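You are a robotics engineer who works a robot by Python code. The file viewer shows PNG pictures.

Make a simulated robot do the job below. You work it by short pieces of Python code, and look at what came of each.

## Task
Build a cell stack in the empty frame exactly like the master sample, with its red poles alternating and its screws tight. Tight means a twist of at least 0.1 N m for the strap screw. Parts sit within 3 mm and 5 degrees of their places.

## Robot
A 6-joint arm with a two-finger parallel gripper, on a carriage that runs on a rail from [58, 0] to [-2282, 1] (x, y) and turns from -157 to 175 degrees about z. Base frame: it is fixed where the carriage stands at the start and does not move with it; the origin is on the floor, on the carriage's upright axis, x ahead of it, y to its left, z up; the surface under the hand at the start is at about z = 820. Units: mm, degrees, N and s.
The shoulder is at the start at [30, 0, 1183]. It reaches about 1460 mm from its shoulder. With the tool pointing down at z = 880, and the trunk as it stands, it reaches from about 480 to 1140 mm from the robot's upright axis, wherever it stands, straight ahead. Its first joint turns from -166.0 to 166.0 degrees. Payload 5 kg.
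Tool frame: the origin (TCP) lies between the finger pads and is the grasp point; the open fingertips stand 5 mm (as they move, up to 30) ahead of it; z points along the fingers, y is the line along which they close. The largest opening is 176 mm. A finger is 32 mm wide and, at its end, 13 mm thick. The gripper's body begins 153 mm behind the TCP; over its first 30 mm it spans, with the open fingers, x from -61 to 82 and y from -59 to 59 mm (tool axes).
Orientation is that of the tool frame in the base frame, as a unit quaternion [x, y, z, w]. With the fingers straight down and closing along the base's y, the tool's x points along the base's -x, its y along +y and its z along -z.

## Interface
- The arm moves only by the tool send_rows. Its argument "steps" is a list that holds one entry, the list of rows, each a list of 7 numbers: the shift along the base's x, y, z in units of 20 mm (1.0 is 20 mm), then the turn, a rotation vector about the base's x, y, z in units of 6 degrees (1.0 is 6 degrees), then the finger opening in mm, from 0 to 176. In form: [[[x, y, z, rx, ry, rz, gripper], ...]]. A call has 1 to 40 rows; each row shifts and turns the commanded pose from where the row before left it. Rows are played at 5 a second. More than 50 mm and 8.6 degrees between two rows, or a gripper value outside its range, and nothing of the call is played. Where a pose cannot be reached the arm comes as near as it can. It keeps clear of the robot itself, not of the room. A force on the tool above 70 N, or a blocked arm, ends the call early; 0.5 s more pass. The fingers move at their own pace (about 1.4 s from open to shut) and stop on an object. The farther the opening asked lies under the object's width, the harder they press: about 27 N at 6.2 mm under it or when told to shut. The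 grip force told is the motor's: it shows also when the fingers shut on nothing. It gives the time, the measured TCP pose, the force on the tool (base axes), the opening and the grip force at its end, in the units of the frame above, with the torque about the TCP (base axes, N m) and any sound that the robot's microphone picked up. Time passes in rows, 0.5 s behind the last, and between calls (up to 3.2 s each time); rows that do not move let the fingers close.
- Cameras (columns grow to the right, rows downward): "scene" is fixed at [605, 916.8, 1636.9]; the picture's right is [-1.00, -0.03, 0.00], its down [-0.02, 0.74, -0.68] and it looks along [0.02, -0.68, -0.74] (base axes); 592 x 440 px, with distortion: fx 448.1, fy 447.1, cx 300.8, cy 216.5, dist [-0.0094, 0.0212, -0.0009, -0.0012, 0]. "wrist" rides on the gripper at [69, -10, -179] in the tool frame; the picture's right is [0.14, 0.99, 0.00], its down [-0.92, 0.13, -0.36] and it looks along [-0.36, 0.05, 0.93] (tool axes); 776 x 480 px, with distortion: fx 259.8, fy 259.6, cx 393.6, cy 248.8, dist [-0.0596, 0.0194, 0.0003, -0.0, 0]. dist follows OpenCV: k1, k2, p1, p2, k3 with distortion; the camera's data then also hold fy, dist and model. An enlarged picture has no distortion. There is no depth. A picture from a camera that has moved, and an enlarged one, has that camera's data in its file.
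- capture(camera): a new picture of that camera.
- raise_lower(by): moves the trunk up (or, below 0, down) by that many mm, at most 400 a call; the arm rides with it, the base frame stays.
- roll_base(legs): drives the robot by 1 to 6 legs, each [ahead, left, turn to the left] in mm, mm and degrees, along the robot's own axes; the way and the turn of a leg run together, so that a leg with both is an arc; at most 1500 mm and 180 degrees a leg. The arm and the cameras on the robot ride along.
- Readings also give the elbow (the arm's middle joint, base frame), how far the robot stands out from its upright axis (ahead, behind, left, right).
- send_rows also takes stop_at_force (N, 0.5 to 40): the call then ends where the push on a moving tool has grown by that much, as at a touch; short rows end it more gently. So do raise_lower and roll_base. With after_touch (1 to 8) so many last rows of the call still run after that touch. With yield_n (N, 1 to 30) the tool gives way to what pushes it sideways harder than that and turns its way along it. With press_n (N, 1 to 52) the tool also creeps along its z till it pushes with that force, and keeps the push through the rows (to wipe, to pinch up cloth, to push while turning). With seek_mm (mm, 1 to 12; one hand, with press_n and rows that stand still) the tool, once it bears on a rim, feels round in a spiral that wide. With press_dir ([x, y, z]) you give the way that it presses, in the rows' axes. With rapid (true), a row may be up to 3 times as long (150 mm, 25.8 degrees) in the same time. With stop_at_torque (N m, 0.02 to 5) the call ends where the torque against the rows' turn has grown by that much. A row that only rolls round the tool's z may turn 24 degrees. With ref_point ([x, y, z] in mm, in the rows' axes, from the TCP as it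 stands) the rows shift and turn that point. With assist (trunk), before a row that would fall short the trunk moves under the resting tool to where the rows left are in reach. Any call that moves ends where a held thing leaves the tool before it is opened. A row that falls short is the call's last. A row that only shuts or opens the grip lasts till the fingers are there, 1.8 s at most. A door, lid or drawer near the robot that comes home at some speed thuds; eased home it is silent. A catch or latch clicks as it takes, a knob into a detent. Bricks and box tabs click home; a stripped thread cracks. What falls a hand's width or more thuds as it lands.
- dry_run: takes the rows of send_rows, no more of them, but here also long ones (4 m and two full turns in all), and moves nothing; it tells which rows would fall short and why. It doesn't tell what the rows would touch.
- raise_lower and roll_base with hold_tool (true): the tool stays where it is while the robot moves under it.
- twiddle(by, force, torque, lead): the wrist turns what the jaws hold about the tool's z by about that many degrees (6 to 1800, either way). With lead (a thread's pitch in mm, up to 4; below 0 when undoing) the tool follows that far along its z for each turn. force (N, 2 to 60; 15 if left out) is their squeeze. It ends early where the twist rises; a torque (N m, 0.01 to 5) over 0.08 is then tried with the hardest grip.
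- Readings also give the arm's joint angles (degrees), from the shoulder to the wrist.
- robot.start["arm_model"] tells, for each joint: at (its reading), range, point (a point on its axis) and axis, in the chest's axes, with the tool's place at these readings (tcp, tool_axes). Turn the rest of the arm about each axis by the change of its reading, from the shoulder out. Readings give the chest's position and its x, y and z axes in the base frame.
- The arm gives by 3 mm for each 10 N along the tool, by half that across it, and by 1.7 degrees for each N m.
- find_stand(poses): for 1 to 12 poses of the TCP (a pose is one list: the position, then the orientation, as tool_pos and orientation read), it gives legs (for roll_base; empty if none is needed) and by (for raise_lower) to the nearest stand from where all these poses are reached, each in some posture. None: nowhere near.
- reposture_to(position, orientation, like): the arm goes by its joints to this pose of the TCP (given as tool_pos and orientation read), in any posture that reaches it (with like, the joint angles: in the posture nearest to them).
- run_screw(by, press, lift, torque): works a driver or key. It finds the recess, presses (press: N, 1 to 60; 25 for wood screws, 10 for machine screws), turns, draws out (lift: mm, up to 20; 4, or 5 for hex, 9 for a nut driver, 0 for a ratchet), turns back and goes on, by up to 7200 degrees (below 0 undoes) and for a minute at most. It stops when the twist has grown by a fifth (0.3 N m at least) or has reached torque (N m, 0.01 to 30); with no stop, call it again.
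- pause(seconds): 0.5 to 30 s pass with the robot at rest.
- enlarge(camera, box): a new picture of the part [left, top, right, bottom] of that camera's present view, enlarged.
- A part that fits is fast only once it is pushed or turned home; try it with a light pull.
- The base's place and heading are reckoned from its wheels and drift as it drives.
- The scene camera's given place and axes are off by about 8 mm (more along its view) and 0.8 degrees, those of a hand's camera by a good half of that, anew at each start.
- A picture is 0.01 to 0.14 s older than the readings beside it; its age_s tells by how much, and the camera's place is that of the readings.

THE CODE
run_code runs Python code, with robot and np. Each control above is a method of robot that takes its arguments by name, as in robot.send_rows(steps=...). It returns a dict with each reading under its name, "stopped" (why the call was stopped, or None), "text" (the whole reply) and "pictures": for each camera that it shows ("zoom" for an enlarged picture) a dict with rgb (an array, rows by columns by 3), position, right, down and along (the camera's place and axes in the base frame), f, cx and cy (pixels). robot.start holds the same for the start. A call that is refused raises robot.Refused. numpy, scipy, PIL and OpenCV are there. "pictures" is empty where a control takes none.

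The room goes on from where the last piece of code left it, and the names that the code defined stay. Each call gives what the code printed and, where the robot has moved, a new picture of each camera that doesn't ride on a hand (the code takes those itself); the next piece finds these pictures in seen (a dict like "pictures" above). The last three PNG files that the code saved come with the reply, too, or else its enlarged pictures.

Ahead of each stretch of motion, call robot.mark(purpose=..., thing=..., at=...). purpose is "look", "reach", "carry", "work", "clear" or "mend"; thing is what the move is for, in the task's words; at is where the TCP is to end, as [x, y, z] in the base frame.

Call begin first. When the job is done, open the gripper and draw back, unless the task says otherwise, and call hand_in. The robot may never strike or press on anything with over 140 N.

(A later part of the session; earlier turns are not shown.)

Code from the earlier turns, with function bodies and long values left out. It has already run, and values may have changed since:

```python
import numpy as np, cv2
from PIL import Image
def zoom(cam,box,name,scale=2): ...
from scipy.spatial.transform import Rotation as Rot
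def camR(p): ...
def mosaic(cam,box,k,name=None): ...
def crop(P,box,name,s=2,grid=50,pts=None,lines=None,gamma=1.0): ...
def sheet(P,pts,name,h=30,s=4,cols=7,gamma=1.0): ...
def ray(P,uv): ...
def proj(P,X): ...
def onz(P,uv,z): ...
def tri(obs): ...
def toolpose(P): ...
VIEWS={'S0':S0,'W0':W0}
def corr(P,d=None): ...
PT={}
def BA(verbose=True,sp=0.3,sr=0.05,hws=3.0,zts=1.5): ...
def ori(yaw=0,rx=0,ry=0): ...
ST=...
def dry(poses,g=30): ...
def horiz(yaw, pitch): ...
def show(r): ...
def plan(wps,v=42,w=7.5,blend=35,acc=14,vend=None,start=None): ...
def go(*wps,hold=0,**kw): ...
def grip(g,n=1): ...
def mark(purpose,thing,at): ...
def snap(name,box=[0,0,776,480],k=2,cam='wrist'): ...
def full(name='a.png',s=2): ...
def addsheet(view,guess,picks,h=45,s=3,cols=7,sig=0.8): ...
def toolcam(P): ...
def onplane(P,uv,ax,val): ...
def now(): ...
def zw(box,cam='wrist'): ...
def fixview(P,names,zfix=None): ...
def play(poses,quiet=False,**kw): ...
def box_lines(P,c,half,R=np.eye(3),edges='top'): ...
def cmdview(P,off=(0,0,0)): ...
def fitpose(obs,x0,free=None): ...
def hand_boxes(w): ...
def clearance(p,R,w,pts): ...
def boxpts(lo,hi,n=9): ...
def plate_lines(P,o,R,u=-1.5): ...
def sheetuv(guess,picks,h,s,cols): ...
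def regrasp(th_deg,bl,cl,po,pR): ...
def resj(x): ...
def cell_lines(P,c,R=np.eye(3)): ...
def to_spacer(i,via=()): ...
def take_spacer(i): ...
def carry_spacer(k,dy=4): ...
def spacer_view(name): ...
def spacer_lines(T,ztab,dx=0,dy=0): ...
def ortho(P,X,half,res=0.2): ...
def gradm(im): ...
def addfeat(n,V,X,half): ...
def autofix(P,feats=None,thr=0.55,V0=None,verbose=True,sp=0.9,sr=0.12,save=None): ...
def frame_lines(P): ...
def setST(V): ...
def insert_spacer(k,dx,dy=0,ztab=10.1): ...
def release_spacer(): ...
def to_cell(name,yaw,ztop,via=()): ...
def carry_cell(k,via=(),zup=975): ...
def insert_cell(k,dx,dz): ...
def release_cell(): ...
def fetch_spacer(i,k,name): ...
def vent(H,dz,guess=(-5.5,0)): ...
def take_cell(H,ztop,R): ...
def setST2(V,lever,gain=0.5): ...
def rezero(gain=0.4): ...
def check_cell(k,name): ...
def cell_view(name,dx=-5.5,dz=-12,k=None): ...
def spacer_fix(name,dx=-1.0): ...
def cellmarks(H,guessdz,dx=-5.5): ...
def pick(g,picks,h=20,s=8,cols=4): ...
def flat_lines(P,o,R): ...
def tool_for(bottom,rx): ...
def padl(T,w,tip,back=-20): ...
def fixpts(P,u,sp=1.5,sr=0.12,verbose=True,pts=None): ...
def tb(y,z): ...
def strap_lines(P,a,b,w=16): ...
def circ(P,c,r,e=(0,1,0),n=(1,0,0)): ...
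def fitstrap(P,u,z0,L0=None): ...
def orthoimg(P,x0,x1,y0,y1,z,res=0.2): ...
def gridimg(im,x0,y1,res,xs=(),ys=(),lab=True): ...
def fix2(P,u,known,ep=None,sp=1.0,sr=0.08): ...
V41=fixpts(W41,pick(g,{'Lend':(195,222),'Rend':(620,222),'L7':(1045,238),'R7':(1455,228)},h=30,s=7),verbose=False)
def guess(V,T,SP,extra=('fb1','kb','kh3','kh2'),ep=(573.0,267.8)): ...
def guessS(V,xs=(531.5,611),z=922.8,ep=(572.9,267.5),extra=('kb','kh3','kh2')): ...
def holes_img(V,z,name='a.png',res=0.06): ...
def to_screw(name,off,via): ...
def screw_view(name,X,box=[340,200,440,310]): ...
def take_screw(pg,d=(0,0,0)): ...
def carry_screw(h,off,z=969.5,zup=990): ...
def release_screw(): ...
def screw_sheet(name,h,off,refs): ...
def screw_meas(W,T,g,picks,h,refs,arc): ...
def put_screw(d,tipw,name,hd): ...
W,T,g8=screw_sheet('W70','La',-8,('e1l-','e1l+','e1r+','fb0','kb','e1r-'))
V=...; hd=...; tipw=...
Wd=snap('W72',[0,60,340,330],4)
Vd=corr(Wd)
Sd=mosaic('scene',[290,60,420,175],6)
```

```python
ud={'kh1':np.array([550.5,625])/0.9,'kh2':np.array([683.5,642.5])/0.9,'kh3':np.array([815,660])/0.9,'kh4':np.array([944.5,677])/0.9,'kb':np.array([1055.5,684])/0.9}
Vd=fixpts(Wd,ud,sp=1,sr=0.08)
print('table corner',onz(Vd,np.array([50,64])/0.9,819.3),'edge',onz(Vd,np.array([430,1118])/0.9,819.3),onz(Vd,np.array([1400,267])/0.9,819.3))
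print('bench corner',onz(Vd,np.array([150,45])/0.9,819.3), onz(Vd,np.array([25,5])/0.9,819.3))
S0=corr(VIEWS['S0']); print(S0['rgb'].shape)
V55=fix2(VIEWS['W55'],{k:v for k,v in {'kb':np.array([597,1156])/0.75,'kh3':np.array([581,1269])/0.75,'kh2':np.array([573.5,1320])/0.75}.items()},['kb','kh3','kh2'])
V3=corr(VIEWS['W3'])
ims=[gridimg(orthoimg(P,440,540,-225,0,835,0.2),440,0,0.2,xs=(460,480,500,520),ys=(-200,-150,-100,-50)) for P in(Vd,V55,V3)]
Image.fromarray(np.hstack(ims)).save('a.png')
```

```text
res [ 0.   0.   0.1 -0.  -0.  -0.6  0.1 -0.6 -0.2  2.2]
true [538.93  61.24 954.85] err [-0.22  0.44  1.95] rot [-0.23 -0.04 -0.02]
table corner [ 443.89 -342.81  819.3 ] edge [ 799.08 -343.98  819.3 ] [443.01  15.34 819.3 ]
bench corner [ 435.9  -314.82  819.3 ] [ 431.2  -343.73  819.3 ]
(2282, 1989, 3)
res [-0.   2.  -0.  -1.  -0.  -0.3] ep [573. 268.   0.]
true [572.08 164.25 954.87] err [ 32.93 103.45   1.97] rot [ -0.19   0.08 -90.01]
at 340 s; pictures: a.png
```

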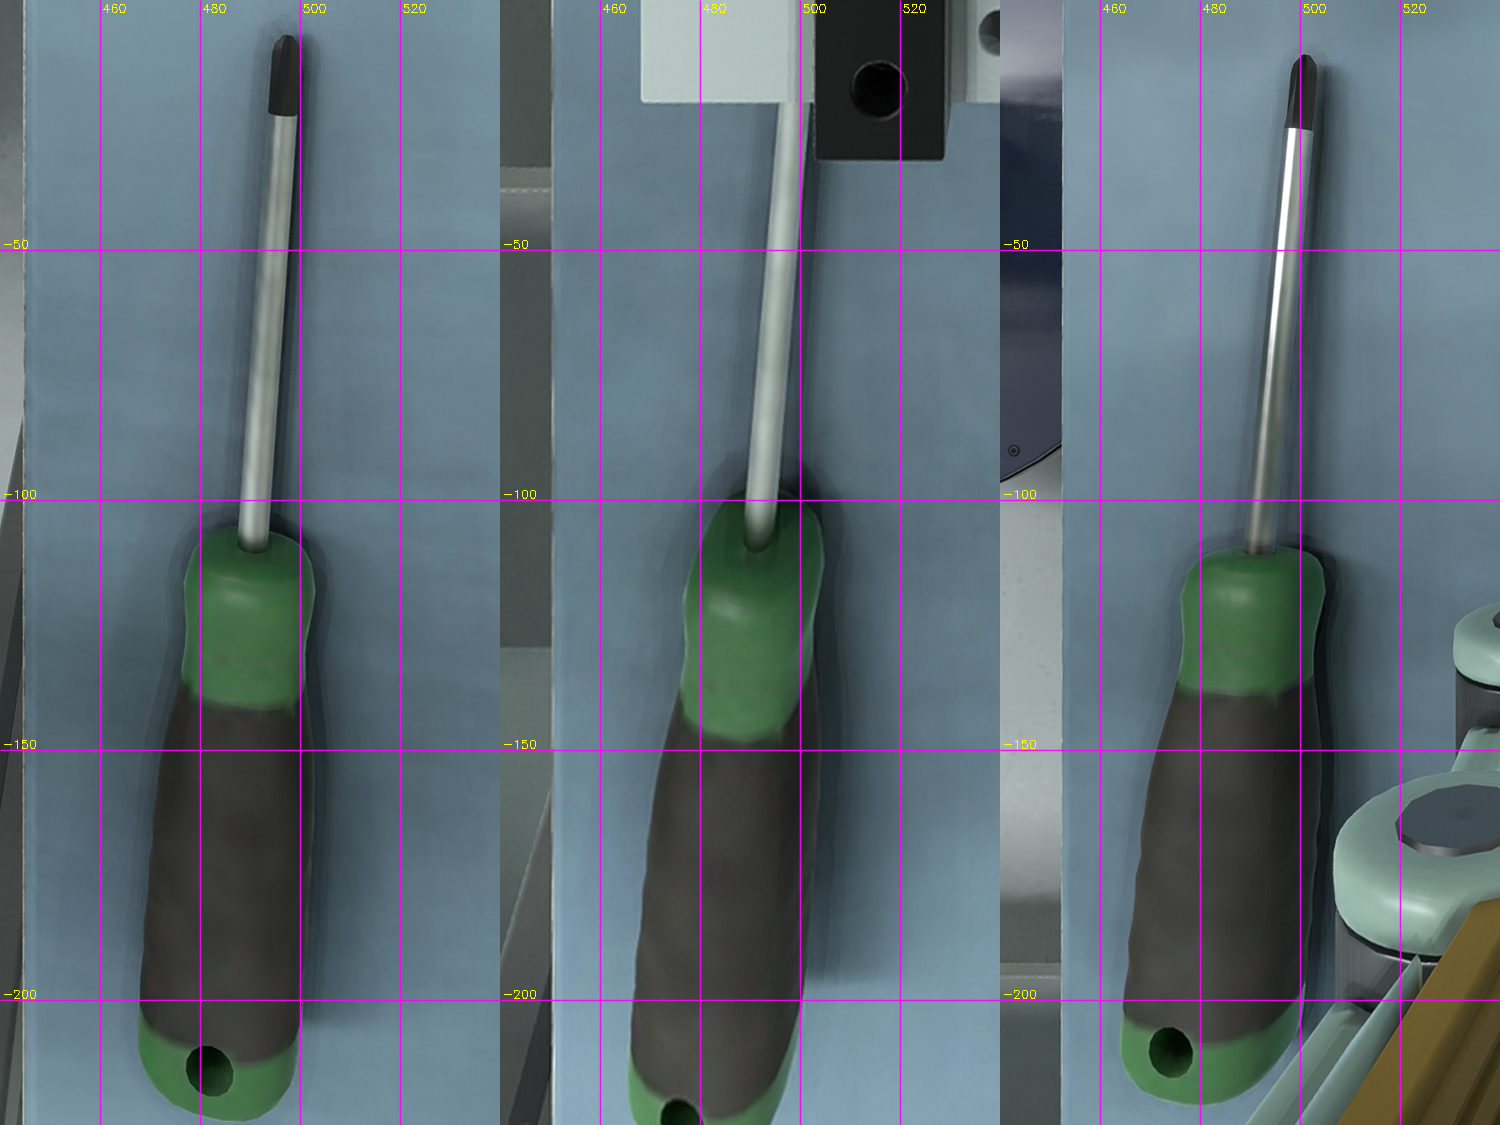

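```python
Wb=snap('W73',[0,0,120,160],4); Vb=corr(Wb); Vb['position']=Vd['position']; 
for k in('right','down','along'): Vb[k]=Vd[k]
crop(Wb,[0,0,Wb['rgb'].shape[1],Wb['rgb'].shape[0]],'a.png',s=1.2,grid=50,gamma=0.8)
a=gridimg(orthoimg(S0,300,560,-800,-280,819.3,0.5),300,-280,0.5,xs=(350,400,425,450,500),ys=(-343,-400,-500,-600,-700))
b=gridimg(orthoimg(V55,300,560,-800,-280,819.3,0.5),300,-280,0.5,xs=(350,400,425,450,500),ys=(-343,-400,-500,-600,-700))
c_=gridimg(orthoimg(V41,300,560,-800,-280,819.3,0.5),300,-280,0.5,xs=(350,400,425,450,500),ys=(-343,-400,-500,-600,-700))
Image.fromarray(np.hstack([a,b,c_])).save('b.png')
```

```text
at 340 s; pictures: a.png, b.png
```

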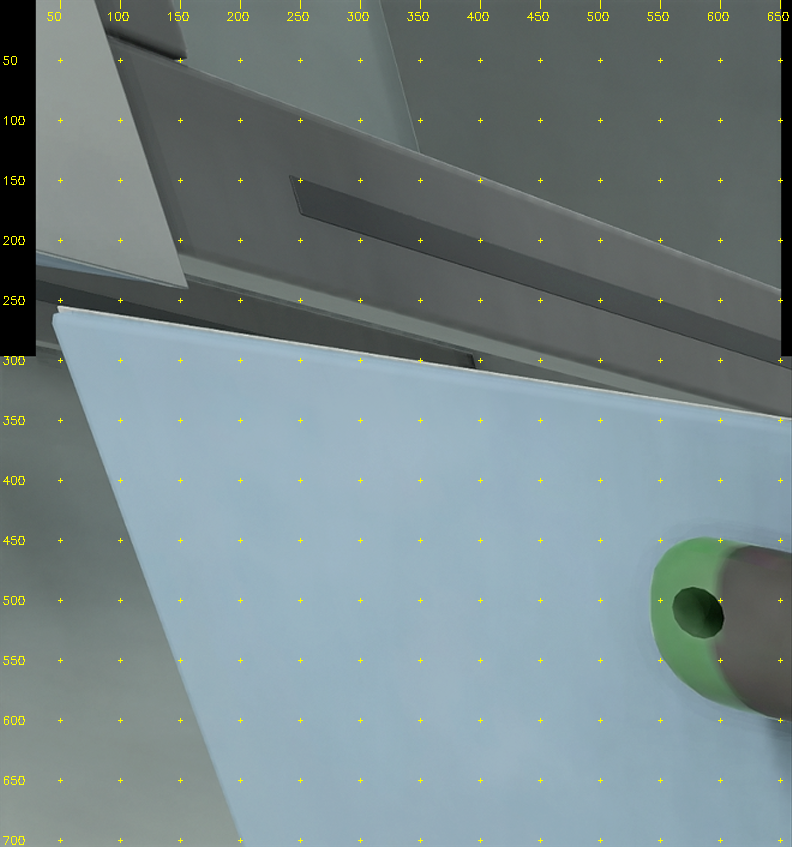

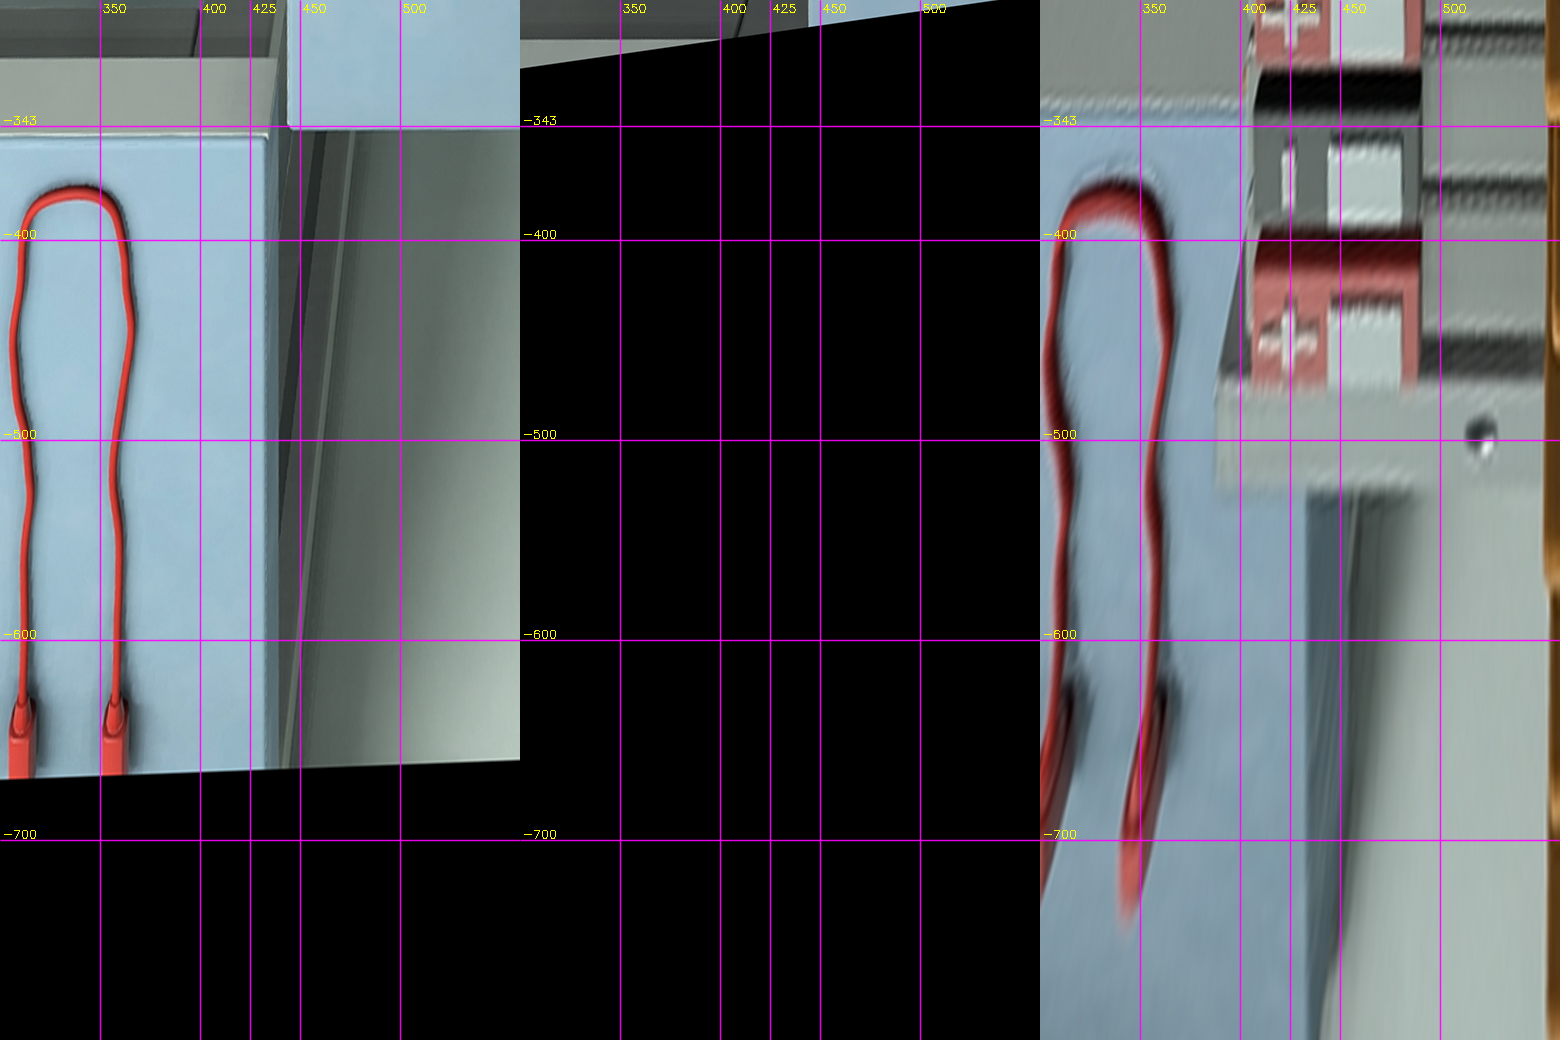

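```python
Rg=horiz(5,5.5); zg=Rg.apply([0,0,1]); pgd=np.array([485.8,-197.0,840.3])
print('tip would be at',pgd+188*zg)
def body_pts(w):
    P=[boxpts((-16,w/2,-15),(16,w/2+13,29),4),boxpts((-16,-w/2-13,-15),(16,-w/2,29),4),boxpts((-17,w/2,-80),(17,w/2+28,-10),4),boxpts((-17,-w/2-28,-80),(17,-w/2,-10),4),
       boxpts((-17,-55,-153),(17,55,-80),4),boxpts((-40,-58,-250),(40,58,-153),7),boxpts((-61,-30,-250),(-40,30,-170),4),boxpts((40,-35,-205),(100,15,-155),3)]
    rng=np.random.default_rng(0); d=rng.normal(size=(300,3)); d/=np.linalg.norm(d,axis=1)[:,None]; P.append(d*88+[0,0,-333])
    return P
OBST={'table':((444,-343.3,780),(965,672,819.3)),'bench':((-1500,-1100,780),(433,-345,820)),'frame':((486,36,819),(660,292,868.5)),'stack':((495,50,819),(651,278,937)),
      'block':((566,-275,819),(591,-72,831)),'rack':((645,-260,819),(712,-97,834)),'master':((766,-303,819),(940,-48,937)),'instr':((-800,-1100,819),(330,-640,1060)),'wall':((965,-1500,0),(1100,1000,2500))}
def clear2(ps,extra=None):
    out={}
    for i,(p,R,g) in enumerate(ps):
        parts=body_pts(g)+([extra] if extra is not None else [])
        for j,B in enumerate(parts):
            Wp=p+R.apply(B)
            for n,(lo,hi) in OBST.items():
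                d=np.linalg.norm(np.maximum(np.maximum(np.array(lo)-Wp,Wp-np.array(hi)),0),axis=1).min()
                if d<out.get(n,(1e9,))[0]: out[n]=(round(float(d),1),i,j)
    return out
p=ST['p']+[0,0.6,1.2]
hover=pgd-zg*12+[0,0,34]
wps=[((p[0],p[1],990),None,17),((520,-70,1000),ori(-45,30),56),(hover+[3,0,55],Rg),(hover,)]
ps=plan(wps,blend=25,start=(p,ST['R'],17)); print(len(ps),clear2(ps[3:])); print(clear2([(pgd,Rg,52)]))
print(dry([(q[0],q[1]) for q in ps]+[(pgd,Rg)],17))
```

```text
tip would be at [469.49 -10.58 822.28]
22 {'table': (34.9, 18, 5), 'bench': (31.8, 18, 5), 'frame': (96.3, 0, 1), 'stack': (28.6, 0, 0), 'block': (36.2, 18, 2), 'rack': (101.8, 18, 2), 'master': (186.3, 12, 5), 'instr': (124.3, 18, 8), 'wall': (326.8, 11, 8)}
{'table': (2.3, 0, 1), 'bench': (8.6, 0, 5), 'frame': (199.3, 0, 0), 'stack': (213.3, 0, 0), 'block': (18.3, 0, 4), 'rack': (98.2, 0, 4), 'master': (212.7, 0, 5), 'instr': (129.0, 0, 8), 'wall': (362.4, 0, 8)}
every row is in reach
at 340 s; pictures: scene
```

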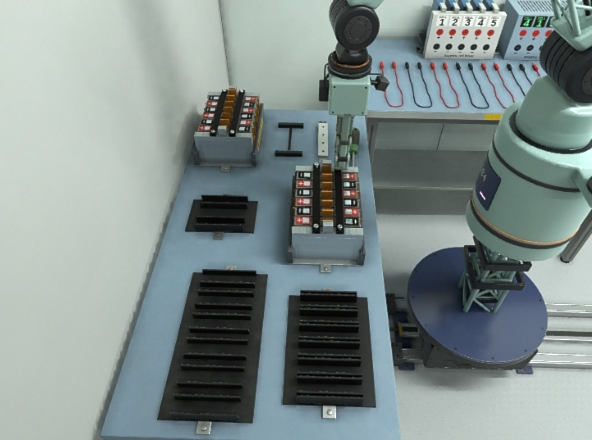

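```python
release_screw()
ST['p']=np.array([539.0,61.3,954.4]); p=ST['p']
Rg=horiz(5,4.7); zg=Rg.apply([0,0,1]); hover=pgd-zg*10+[0,0,34]
mark('reach','screwdriver',pgd)
wps=[((p[0],p[1],990),None,17),((520,-70,1000),ori(-45,30),56),(hover+[3,0,55],Rg),(hover,)]
ps=plan(wps,blend=25); r=play(ps+[ps[-1]]*2); now(); print(r['text'])
W=snap('W74',[220,60,580,400],3); VW=corr(W); T=toolcam(W)
A0=np.array([483.6,-200,835.7]); A1=np.array([498.3,-9.2,825.3])
def axl(P,a,b): U=proj(P,[a,b]); return [(U[0],U[1])]
crop(W,[0,0,W['rgb'].shape[1],W['rgb'].shape[0]],'a.png',s=1.0,grid=100,gamma=0.8,lines=axl(VW,A0,A1),pts=proj(VW,[PT[k] for k in('dhole','kh1','kh2','kh3','kh4','kb','fb0','e1l-')]))
S=mosaic('scene',[310,40,410,175],6); crop(S,[0,0,S['rgb'].shape[1],S['rgb'].shape[0]],'b.png',s=1.2,grid=0,gamma=0.8);
```

```text
t 341.2 pos [539.0, 61.8, 952.9] err [-0.15  1.    0.  ] rot [-0.34 -0.11  0.  ] F [0.0, -0.5, 0.9] T [-0.01, 0.0, -0.03] w 16.9 gf 0.1 stop None {}
t 346.1 pos [485.8, -205.0, 873.6] err [-0.87  1.93 -1.52] rot [ 0.17 -0.06  0.22] F [-0.1, -0.3, -0.4] T [0.0, -0.05, -0.05] w 56.4 gf 0.1 stop None {}
rest pose [ 486.41 -205.59  874.49] err [-0.25  1.34 -0.63] rot [0.21 0.05 0.36]
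clock: 346.1
tool_pos: [485.8, -205.0, 873.6]
orientation: [0.495, 0.543, 0.458, -0.501]
force: [-0.1, -0.3, -0.4]
mean force: [-0.31, -0.08, -0.76]
torque: [0.0, -0.05, -0.05]
width: 56.4
gripper_force: 0.1
joint angles: [47.7, 70.0, 0.0, 103.4, 36.9, 90.7, 3.9]
elbow: [448.0, -463.7, 1360.4]
joints allow a turn about the tool's z of: [160.0, -170.0]
trunk travel left (down, up): [-150.0, 200.0]
robot x, y, heading: [2.1, -0.9, -0.1]
stands out: [574.0, 2512.0, 341.0, 591.0]
chest position: [-0.4, 1.0, 1183.6]
chest axes: [[1.0, 0.0, 0.0], [0.0, 1.0, -0.0001], [0.0, 0.0001, 1.0]]
at 346 s; pictures: scene, a.png, b.png
```

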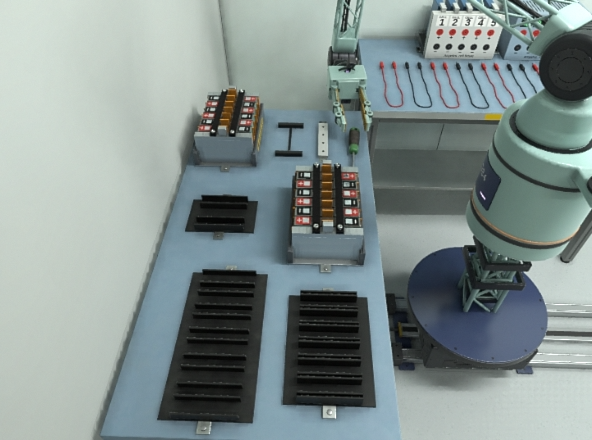

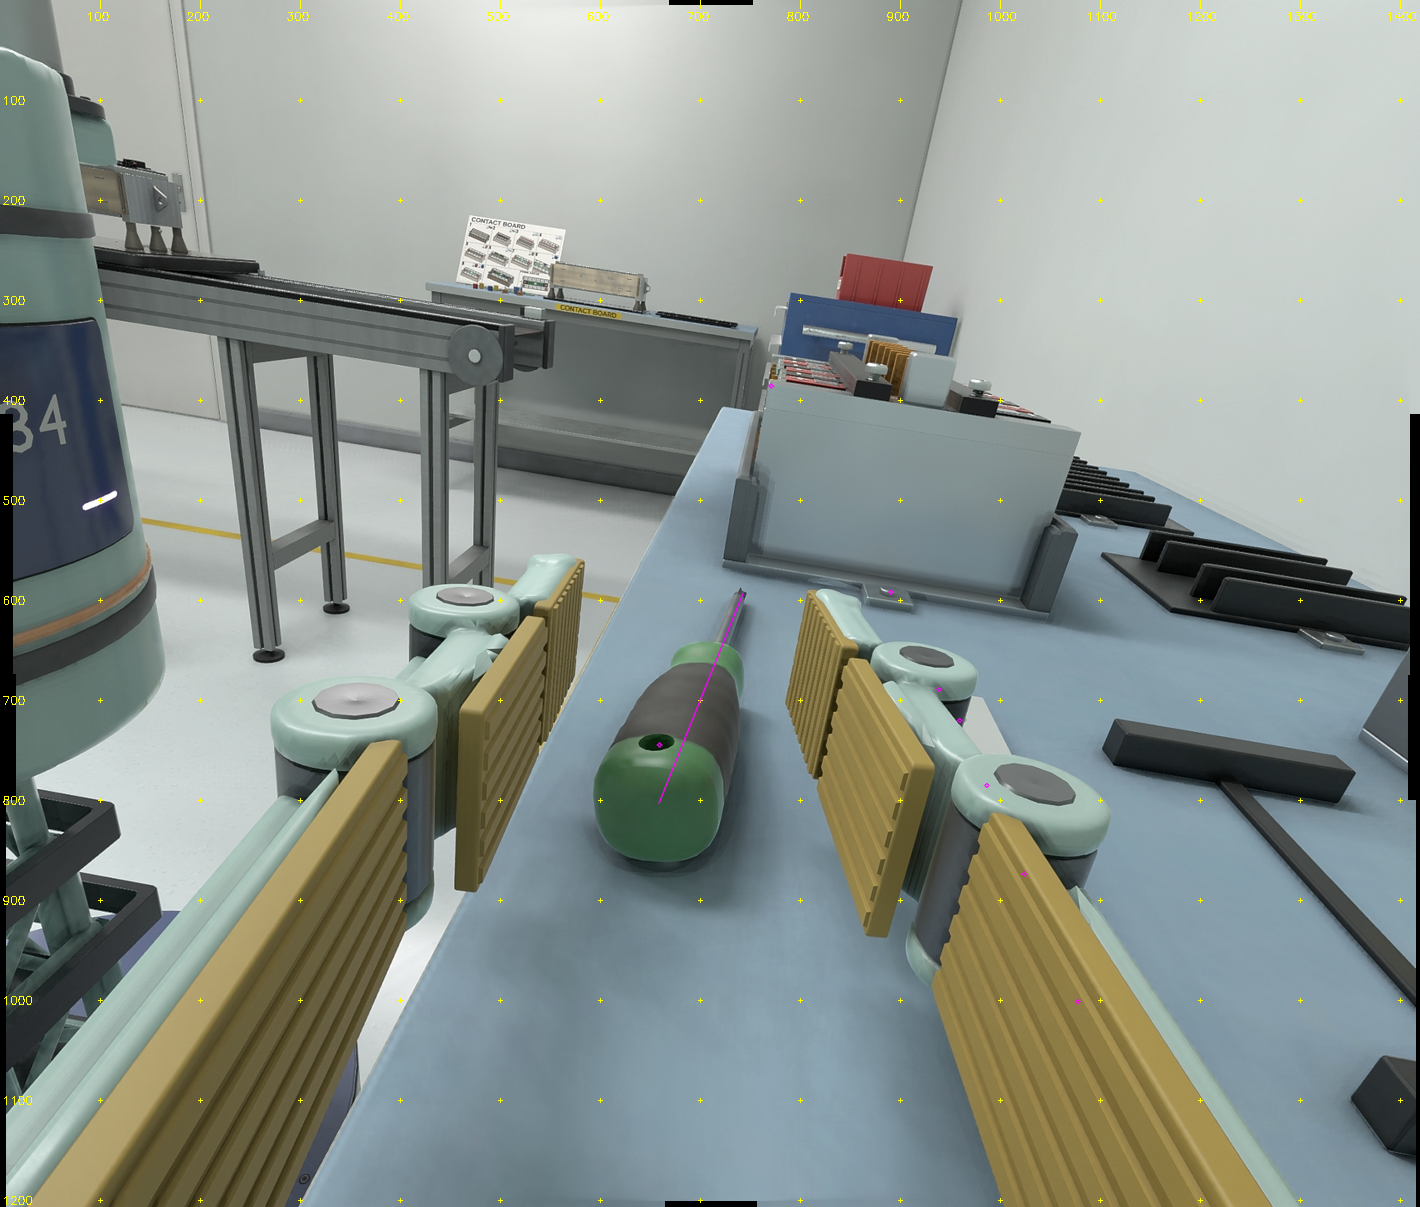

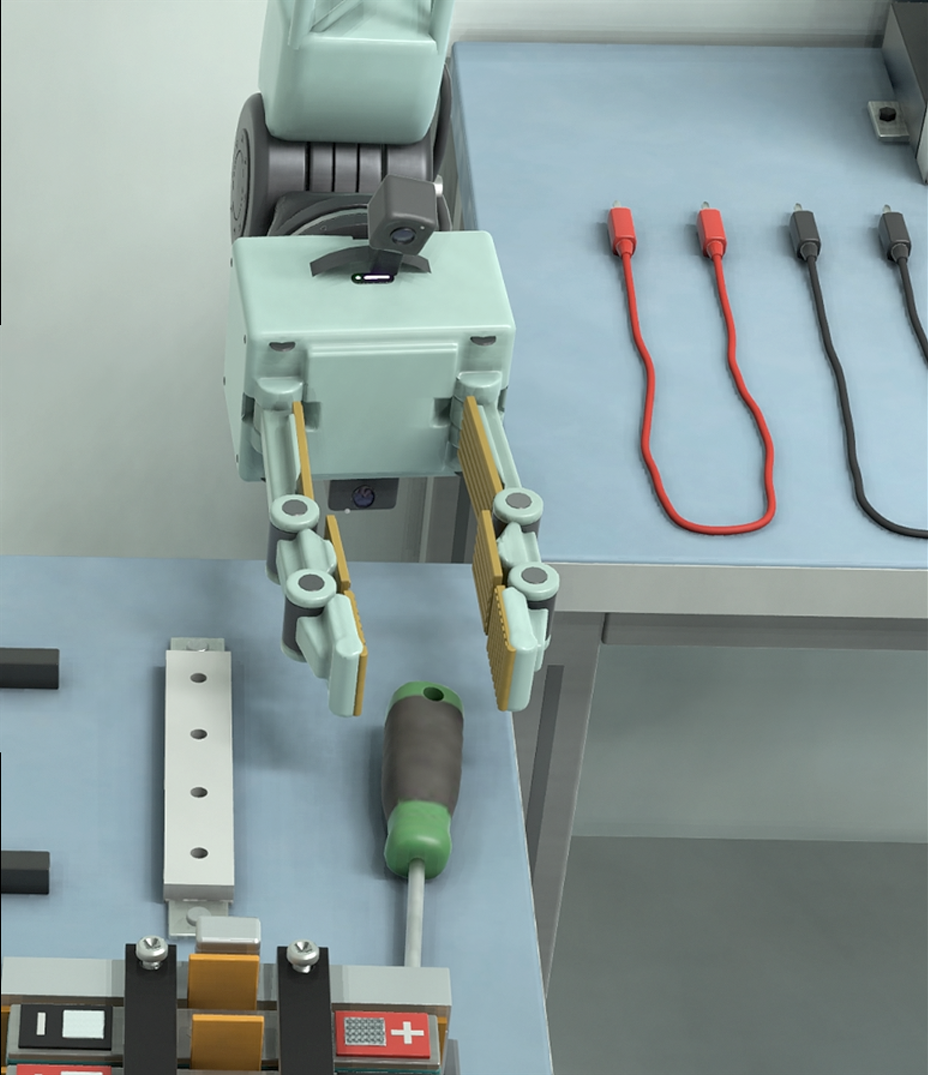

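```python
g9={k:tuple(proj(VW,PT[k])) for k in('dhole','dtip','e1l-','e1r-','fb0')}
sheet(W,g9,'a.png',h=25,s=7,cols=5,gamma=0.7)
```

```text
at 346 s; pictures: a.png
```

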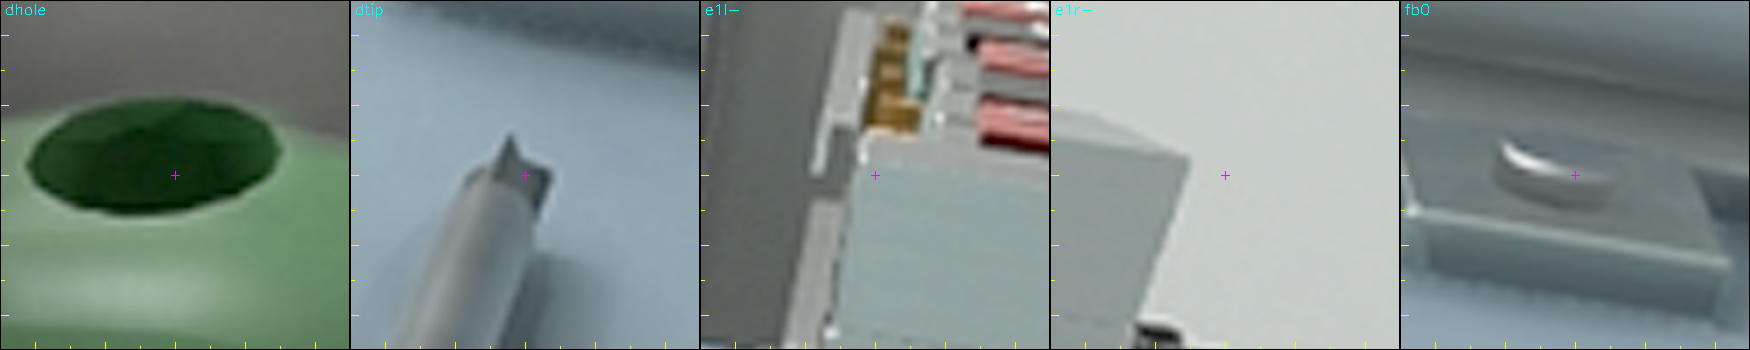

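```python
u9=pick(g9,{'dhole':(155,157),'e1l-':(858,163),'e1r-':(1192,160),'fb0':(1555,157)},h=25,s=7,cols=5)
V=fixpts(W,u9,sp=0.9,sr=0.08)
ST['p']=V['tool'].copy()
tgt=np.array([485.7,-197.6,840.6])
r=go((tgt-zg*7+[0,0,0.4],),(tgt,),v=8,vend=3,blend=4,stop_at_force=5,hold=1); now()
W=snap('W75',[220,60,580,400],3); VW=corr(W); T=toolcam(W)
crop(W,[300,400,1150,1100],'a.png',s=1.5,grid=100,gamma=0.8,lines=axl(T,(0,0,-10),(0,0,188)))
S=mosaic('scene',[310,60,410,175],6); crop(S,[0,0,S['rgb'].shape[1],S['rgb'].shape[0]],'b.png',s=1.4,grid=0,gamma=0.8);
```

```text
res [-0.1 -0.4 -0.4  0.1  1.1  0.2  0.   0.6]
true [ 487.29 -206.41  874.33] err [ 0.62  0.52 -0.79] rot [0.15 0.07 0.22]
t 348.2 pos [484.3, -196.5, 838.2] err [-1.4  1.1 -2.4] rot [ 0.05 -0.07  0.23] F [0.2, 0.1, 0.1] T [-0.02, -0.01, 0.02] w 56.4 gf 0.0 stop None {}
rest pose [ 483.58 -198.06  839.91] err [-2.12 -0.46 -0.69] rot [-0.04 -0.09  0.33]
at 348 s; pictures: scene, a.png, b.png
```

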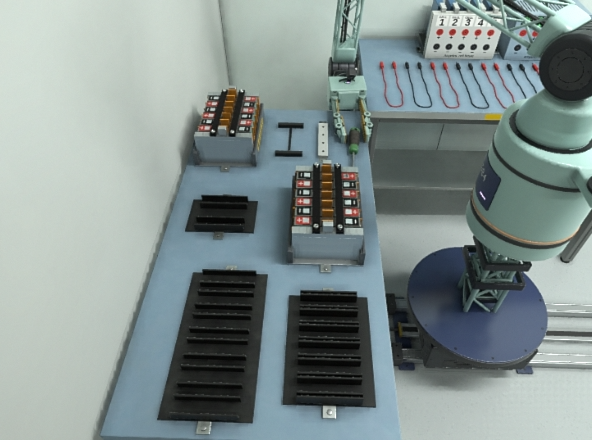

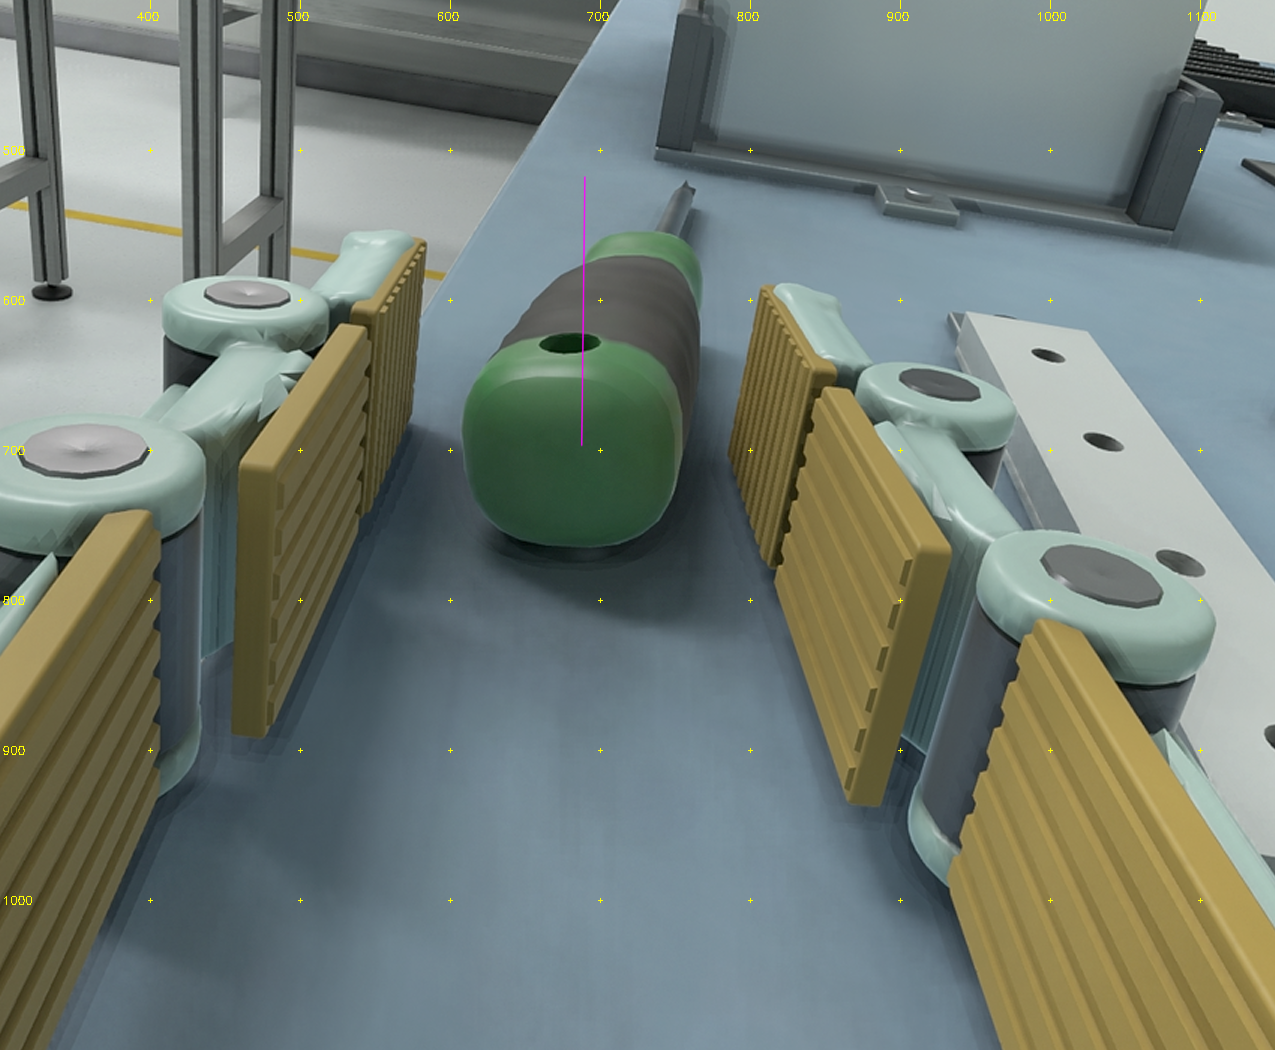

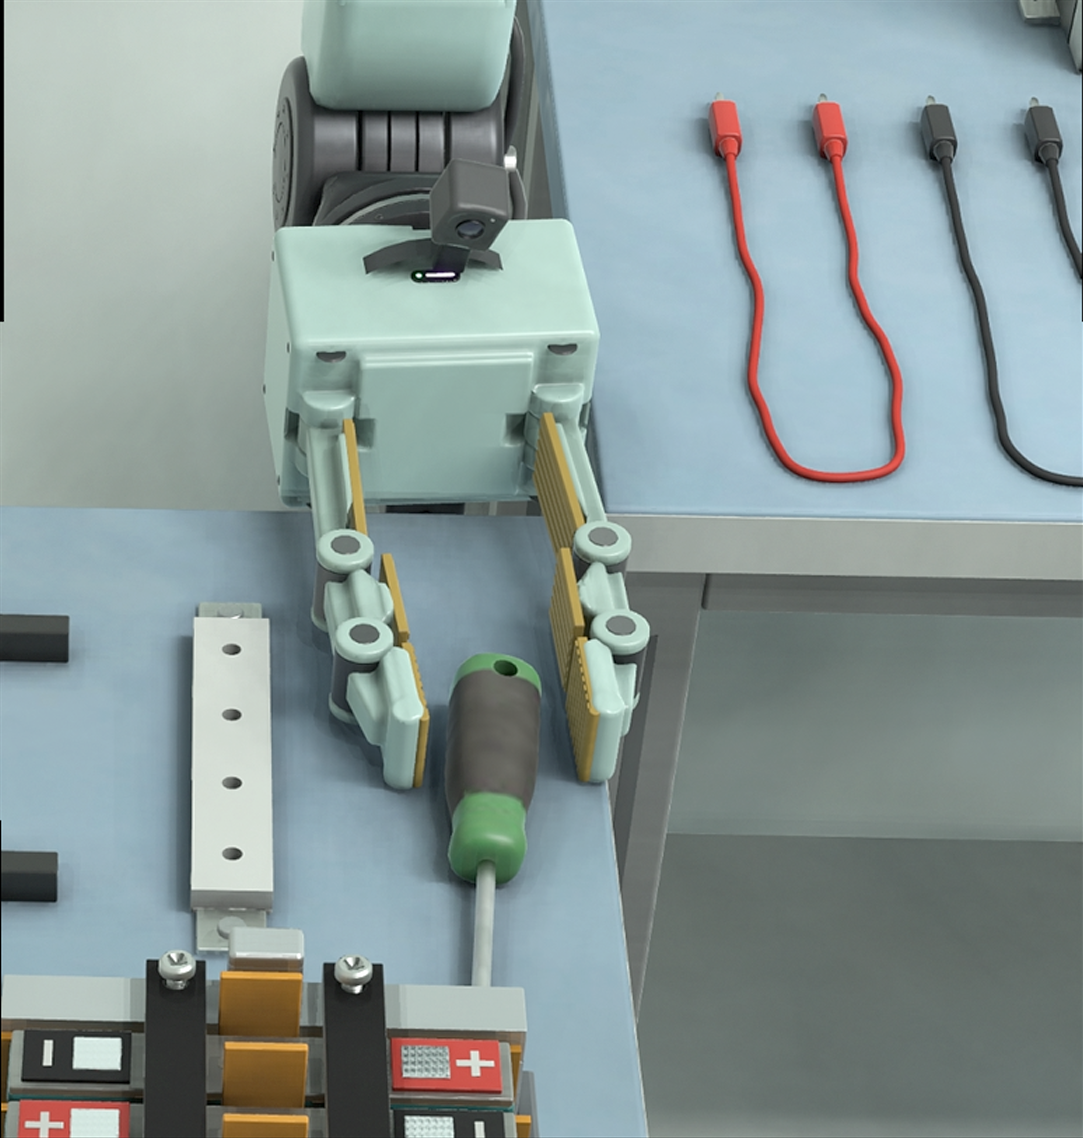

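```python
mark('reach','screwdriver',ST['p'])
r=play([(ST['p'],ST['R'],g) for g in(42,38,34,30,0,0)]); now()
W=snap('W76',[220,60,580,400],3); VW=corr(W); T=toolcam(W)
crop(W,[450,400,950,900],'a.png',s=2.2,grid=100,gamma=0.8,lines=axl(T,(0,0,-10),(0,0,188)))
S=mosaic('scene',[310,60,410,175],6); crop(S,[0,0,S['rgb'].shape[1],S['rgb'].shape[0]],'b.png',s=1.4,grid=0,gamma=0.8,lines=axl(corr(S),ST['p'],ST['p']+188*zg));
```

```text
t 350.1 pos [484.2, -196.8, 838.5] err [-1.5  0.8 -2.1] rot [ 0.01 -0.13  0.16] F [0.8, -0.9, 0.6] T [0.02, -0.01, -0.03] w 36.1 gf 24.1 stop None {}
rest pose [ 484.63 -199.06  840.9 ] err [-1.07 -1.46  0.3 ] rot [ 0.02 -0.19  0.3 ]
at 350 s; pictures: scene, a.png, b.png
```

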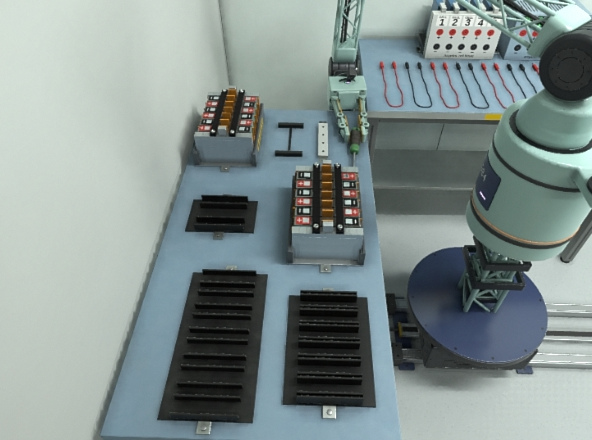

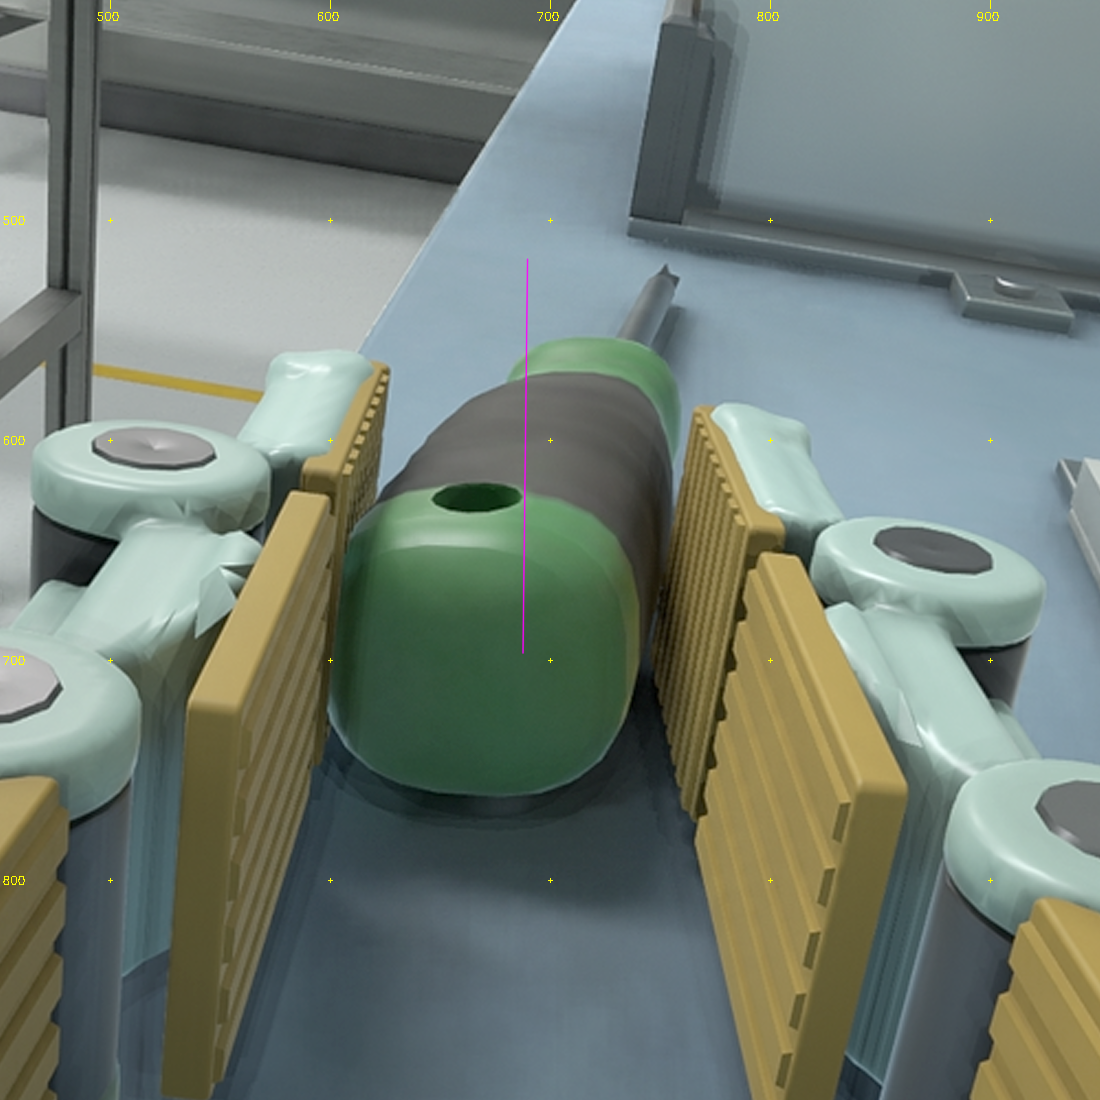

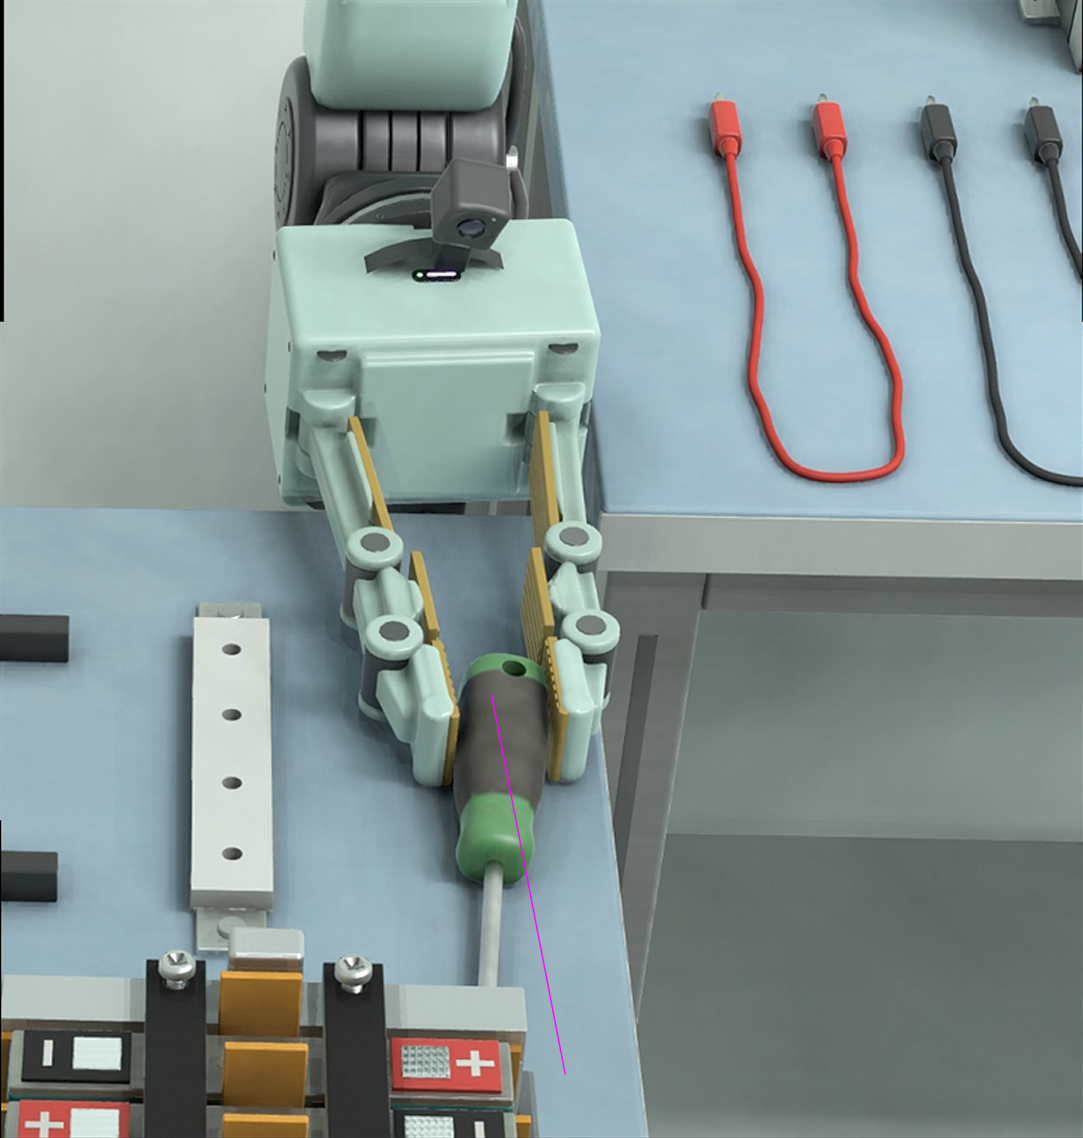

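```python
g9={'tip':(753.6,528.6),'butt':(671,702),'hole':(667,626),'fb0':(911,532)}
sheet(W,g9,'a.png',h=90,s=2.5,cols=4,gamma=0.7) if False else None
a=crop(W,[720,500,790,570],None,s=10,grid=10,gamma=0.7); Image.fromarray(a).save('a.png')
tipT=onplane(T,np.array([753.6,528.6]),2,184.5); buttT=onplane(T,np.array([671,700]),2,-6); print(tipT,buttT)
d=tipT-buttT; print('yaw mismatch',np.degrees(np.arctan2(d[1],d[2])),'pitch',np.degrees(np.arctan2(d[0],d[2])))
Rn,tn=toolpose(W); print(tn+Rn@tipT,tn+Rn@buttT)
Sv=corr(S); print('scene: shank point',onz(Sv,np.array([487,985])/1.4,827.5),onz(Sv,np.array([494,866])/1.4,830.8))
```

```text
[ -0.37  28.86 184.5 ] [-3.   -3.23 -6.  ]
yaw mismatch 9.562325213493622 pitch 0.7934985246639459
[496.43 -13.32 825.52] [ 482.   -205.55  838.38]
scene: shank point [493.01 -52.27 827.5 ] [ 488.03 -111.75  830.8 ]
at 350 s; pictures: a.png
```

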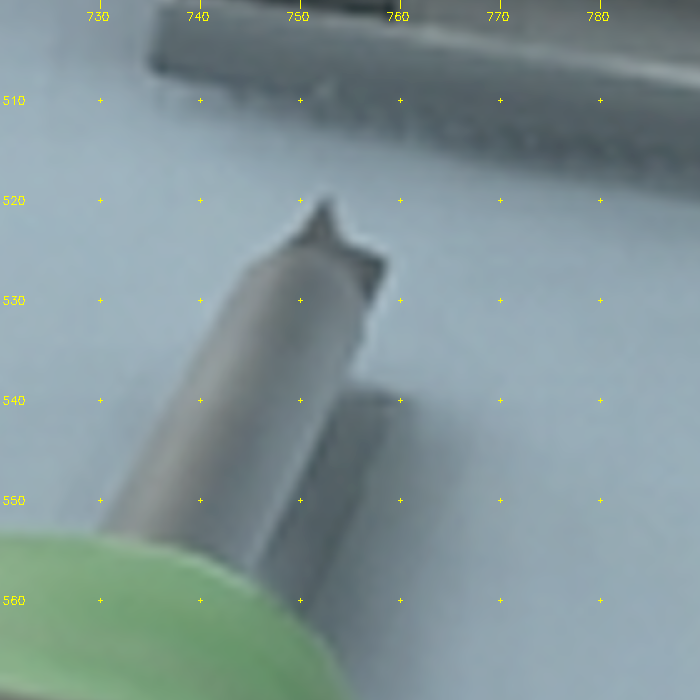

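```python
p0,R0g=ST['p'].copy(),ST['R']; zh=np.r_[zg[:2],0]/np.linalg.norm(zg[:2])
Pc=p0+R0g.apply([0,0,13.2]); Pn=Pc-16*zh
Rz=Rot.from_euler('z',9.55,degrees=True); R1=Rz*R0g; p1=Pn-R1.apply([0,0,13.2])
R2=horiz(5,5.05); p2=p0-7*zh+[0,0,0.3]
ps=[]
for f,lift in((0.12,1),(0.4,1.5),(0.72,1.5),(0.93,0.8),(1,0)):
    Rf=Rot.from_euler('z',9.55*max(0,(f-0.12)/0.88),degrees=True)*R0g; ps.append((Pc-16*zh*min(1,f*1.15)-Rf.apply([0,0,13.2])+[0,0,lift],Rf,0))
print(clear2([(q[0],q[1],36) for q in ps]+[(p1,R1,46),(p2,R2,46)]))
mark('mend','screwdriver',p1)
r=play(ps+[ps[-1]],stop_at_force=10); now()
W=snap('W77',[220,60,580,400],3); T=toolcam(W)
S=mosaic('scene',[310,60,410,175],6); crop(S,[0,0,S['rgb'].shape[1],S['rgb'].shape[0]],'b.png',s=1.4,grid=0,gamma=0.8,lines=axl(corr(S),p0+[-1,0,-0.7],p0+188*zg+[-1.8,0,-0.7]))
crop(W,[450,400,950,900],'a.png',s=2.2,grid=100,gamma=0.8,pts=[(753.6,528.6)]);
```

```text
{'table': (3.0, 5, 1), 'bench': (8.1, 0, 8), 'frame': (203.0, 0, 0), 'stack': (217.0, 0, 0), 'block': (4.2, 4, 4), 'rack': (84.1, 5, 4), 'master': (187.3, 4, 5), 'instr': (125.9, 6, 8), 'wall': (304.8, 4, 8)}
t 351.6 pos [488.3, -213.5, 840.3] err [-0.95 -0.33 -0.3 ] rot [-0.13 -0.22  0.18] F [-0.7, 0.6, 1.3] T [0.01, -0.02, -0.04] w 35.4 gf 23.3 stop None {}
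rest pose [ 488.11 -213.52  841.02] err [-1.14 -0.35  0.42] rot [-0.01 -0.17  0.03]
at 352 s; pictures: scene, b.png, a.png
```

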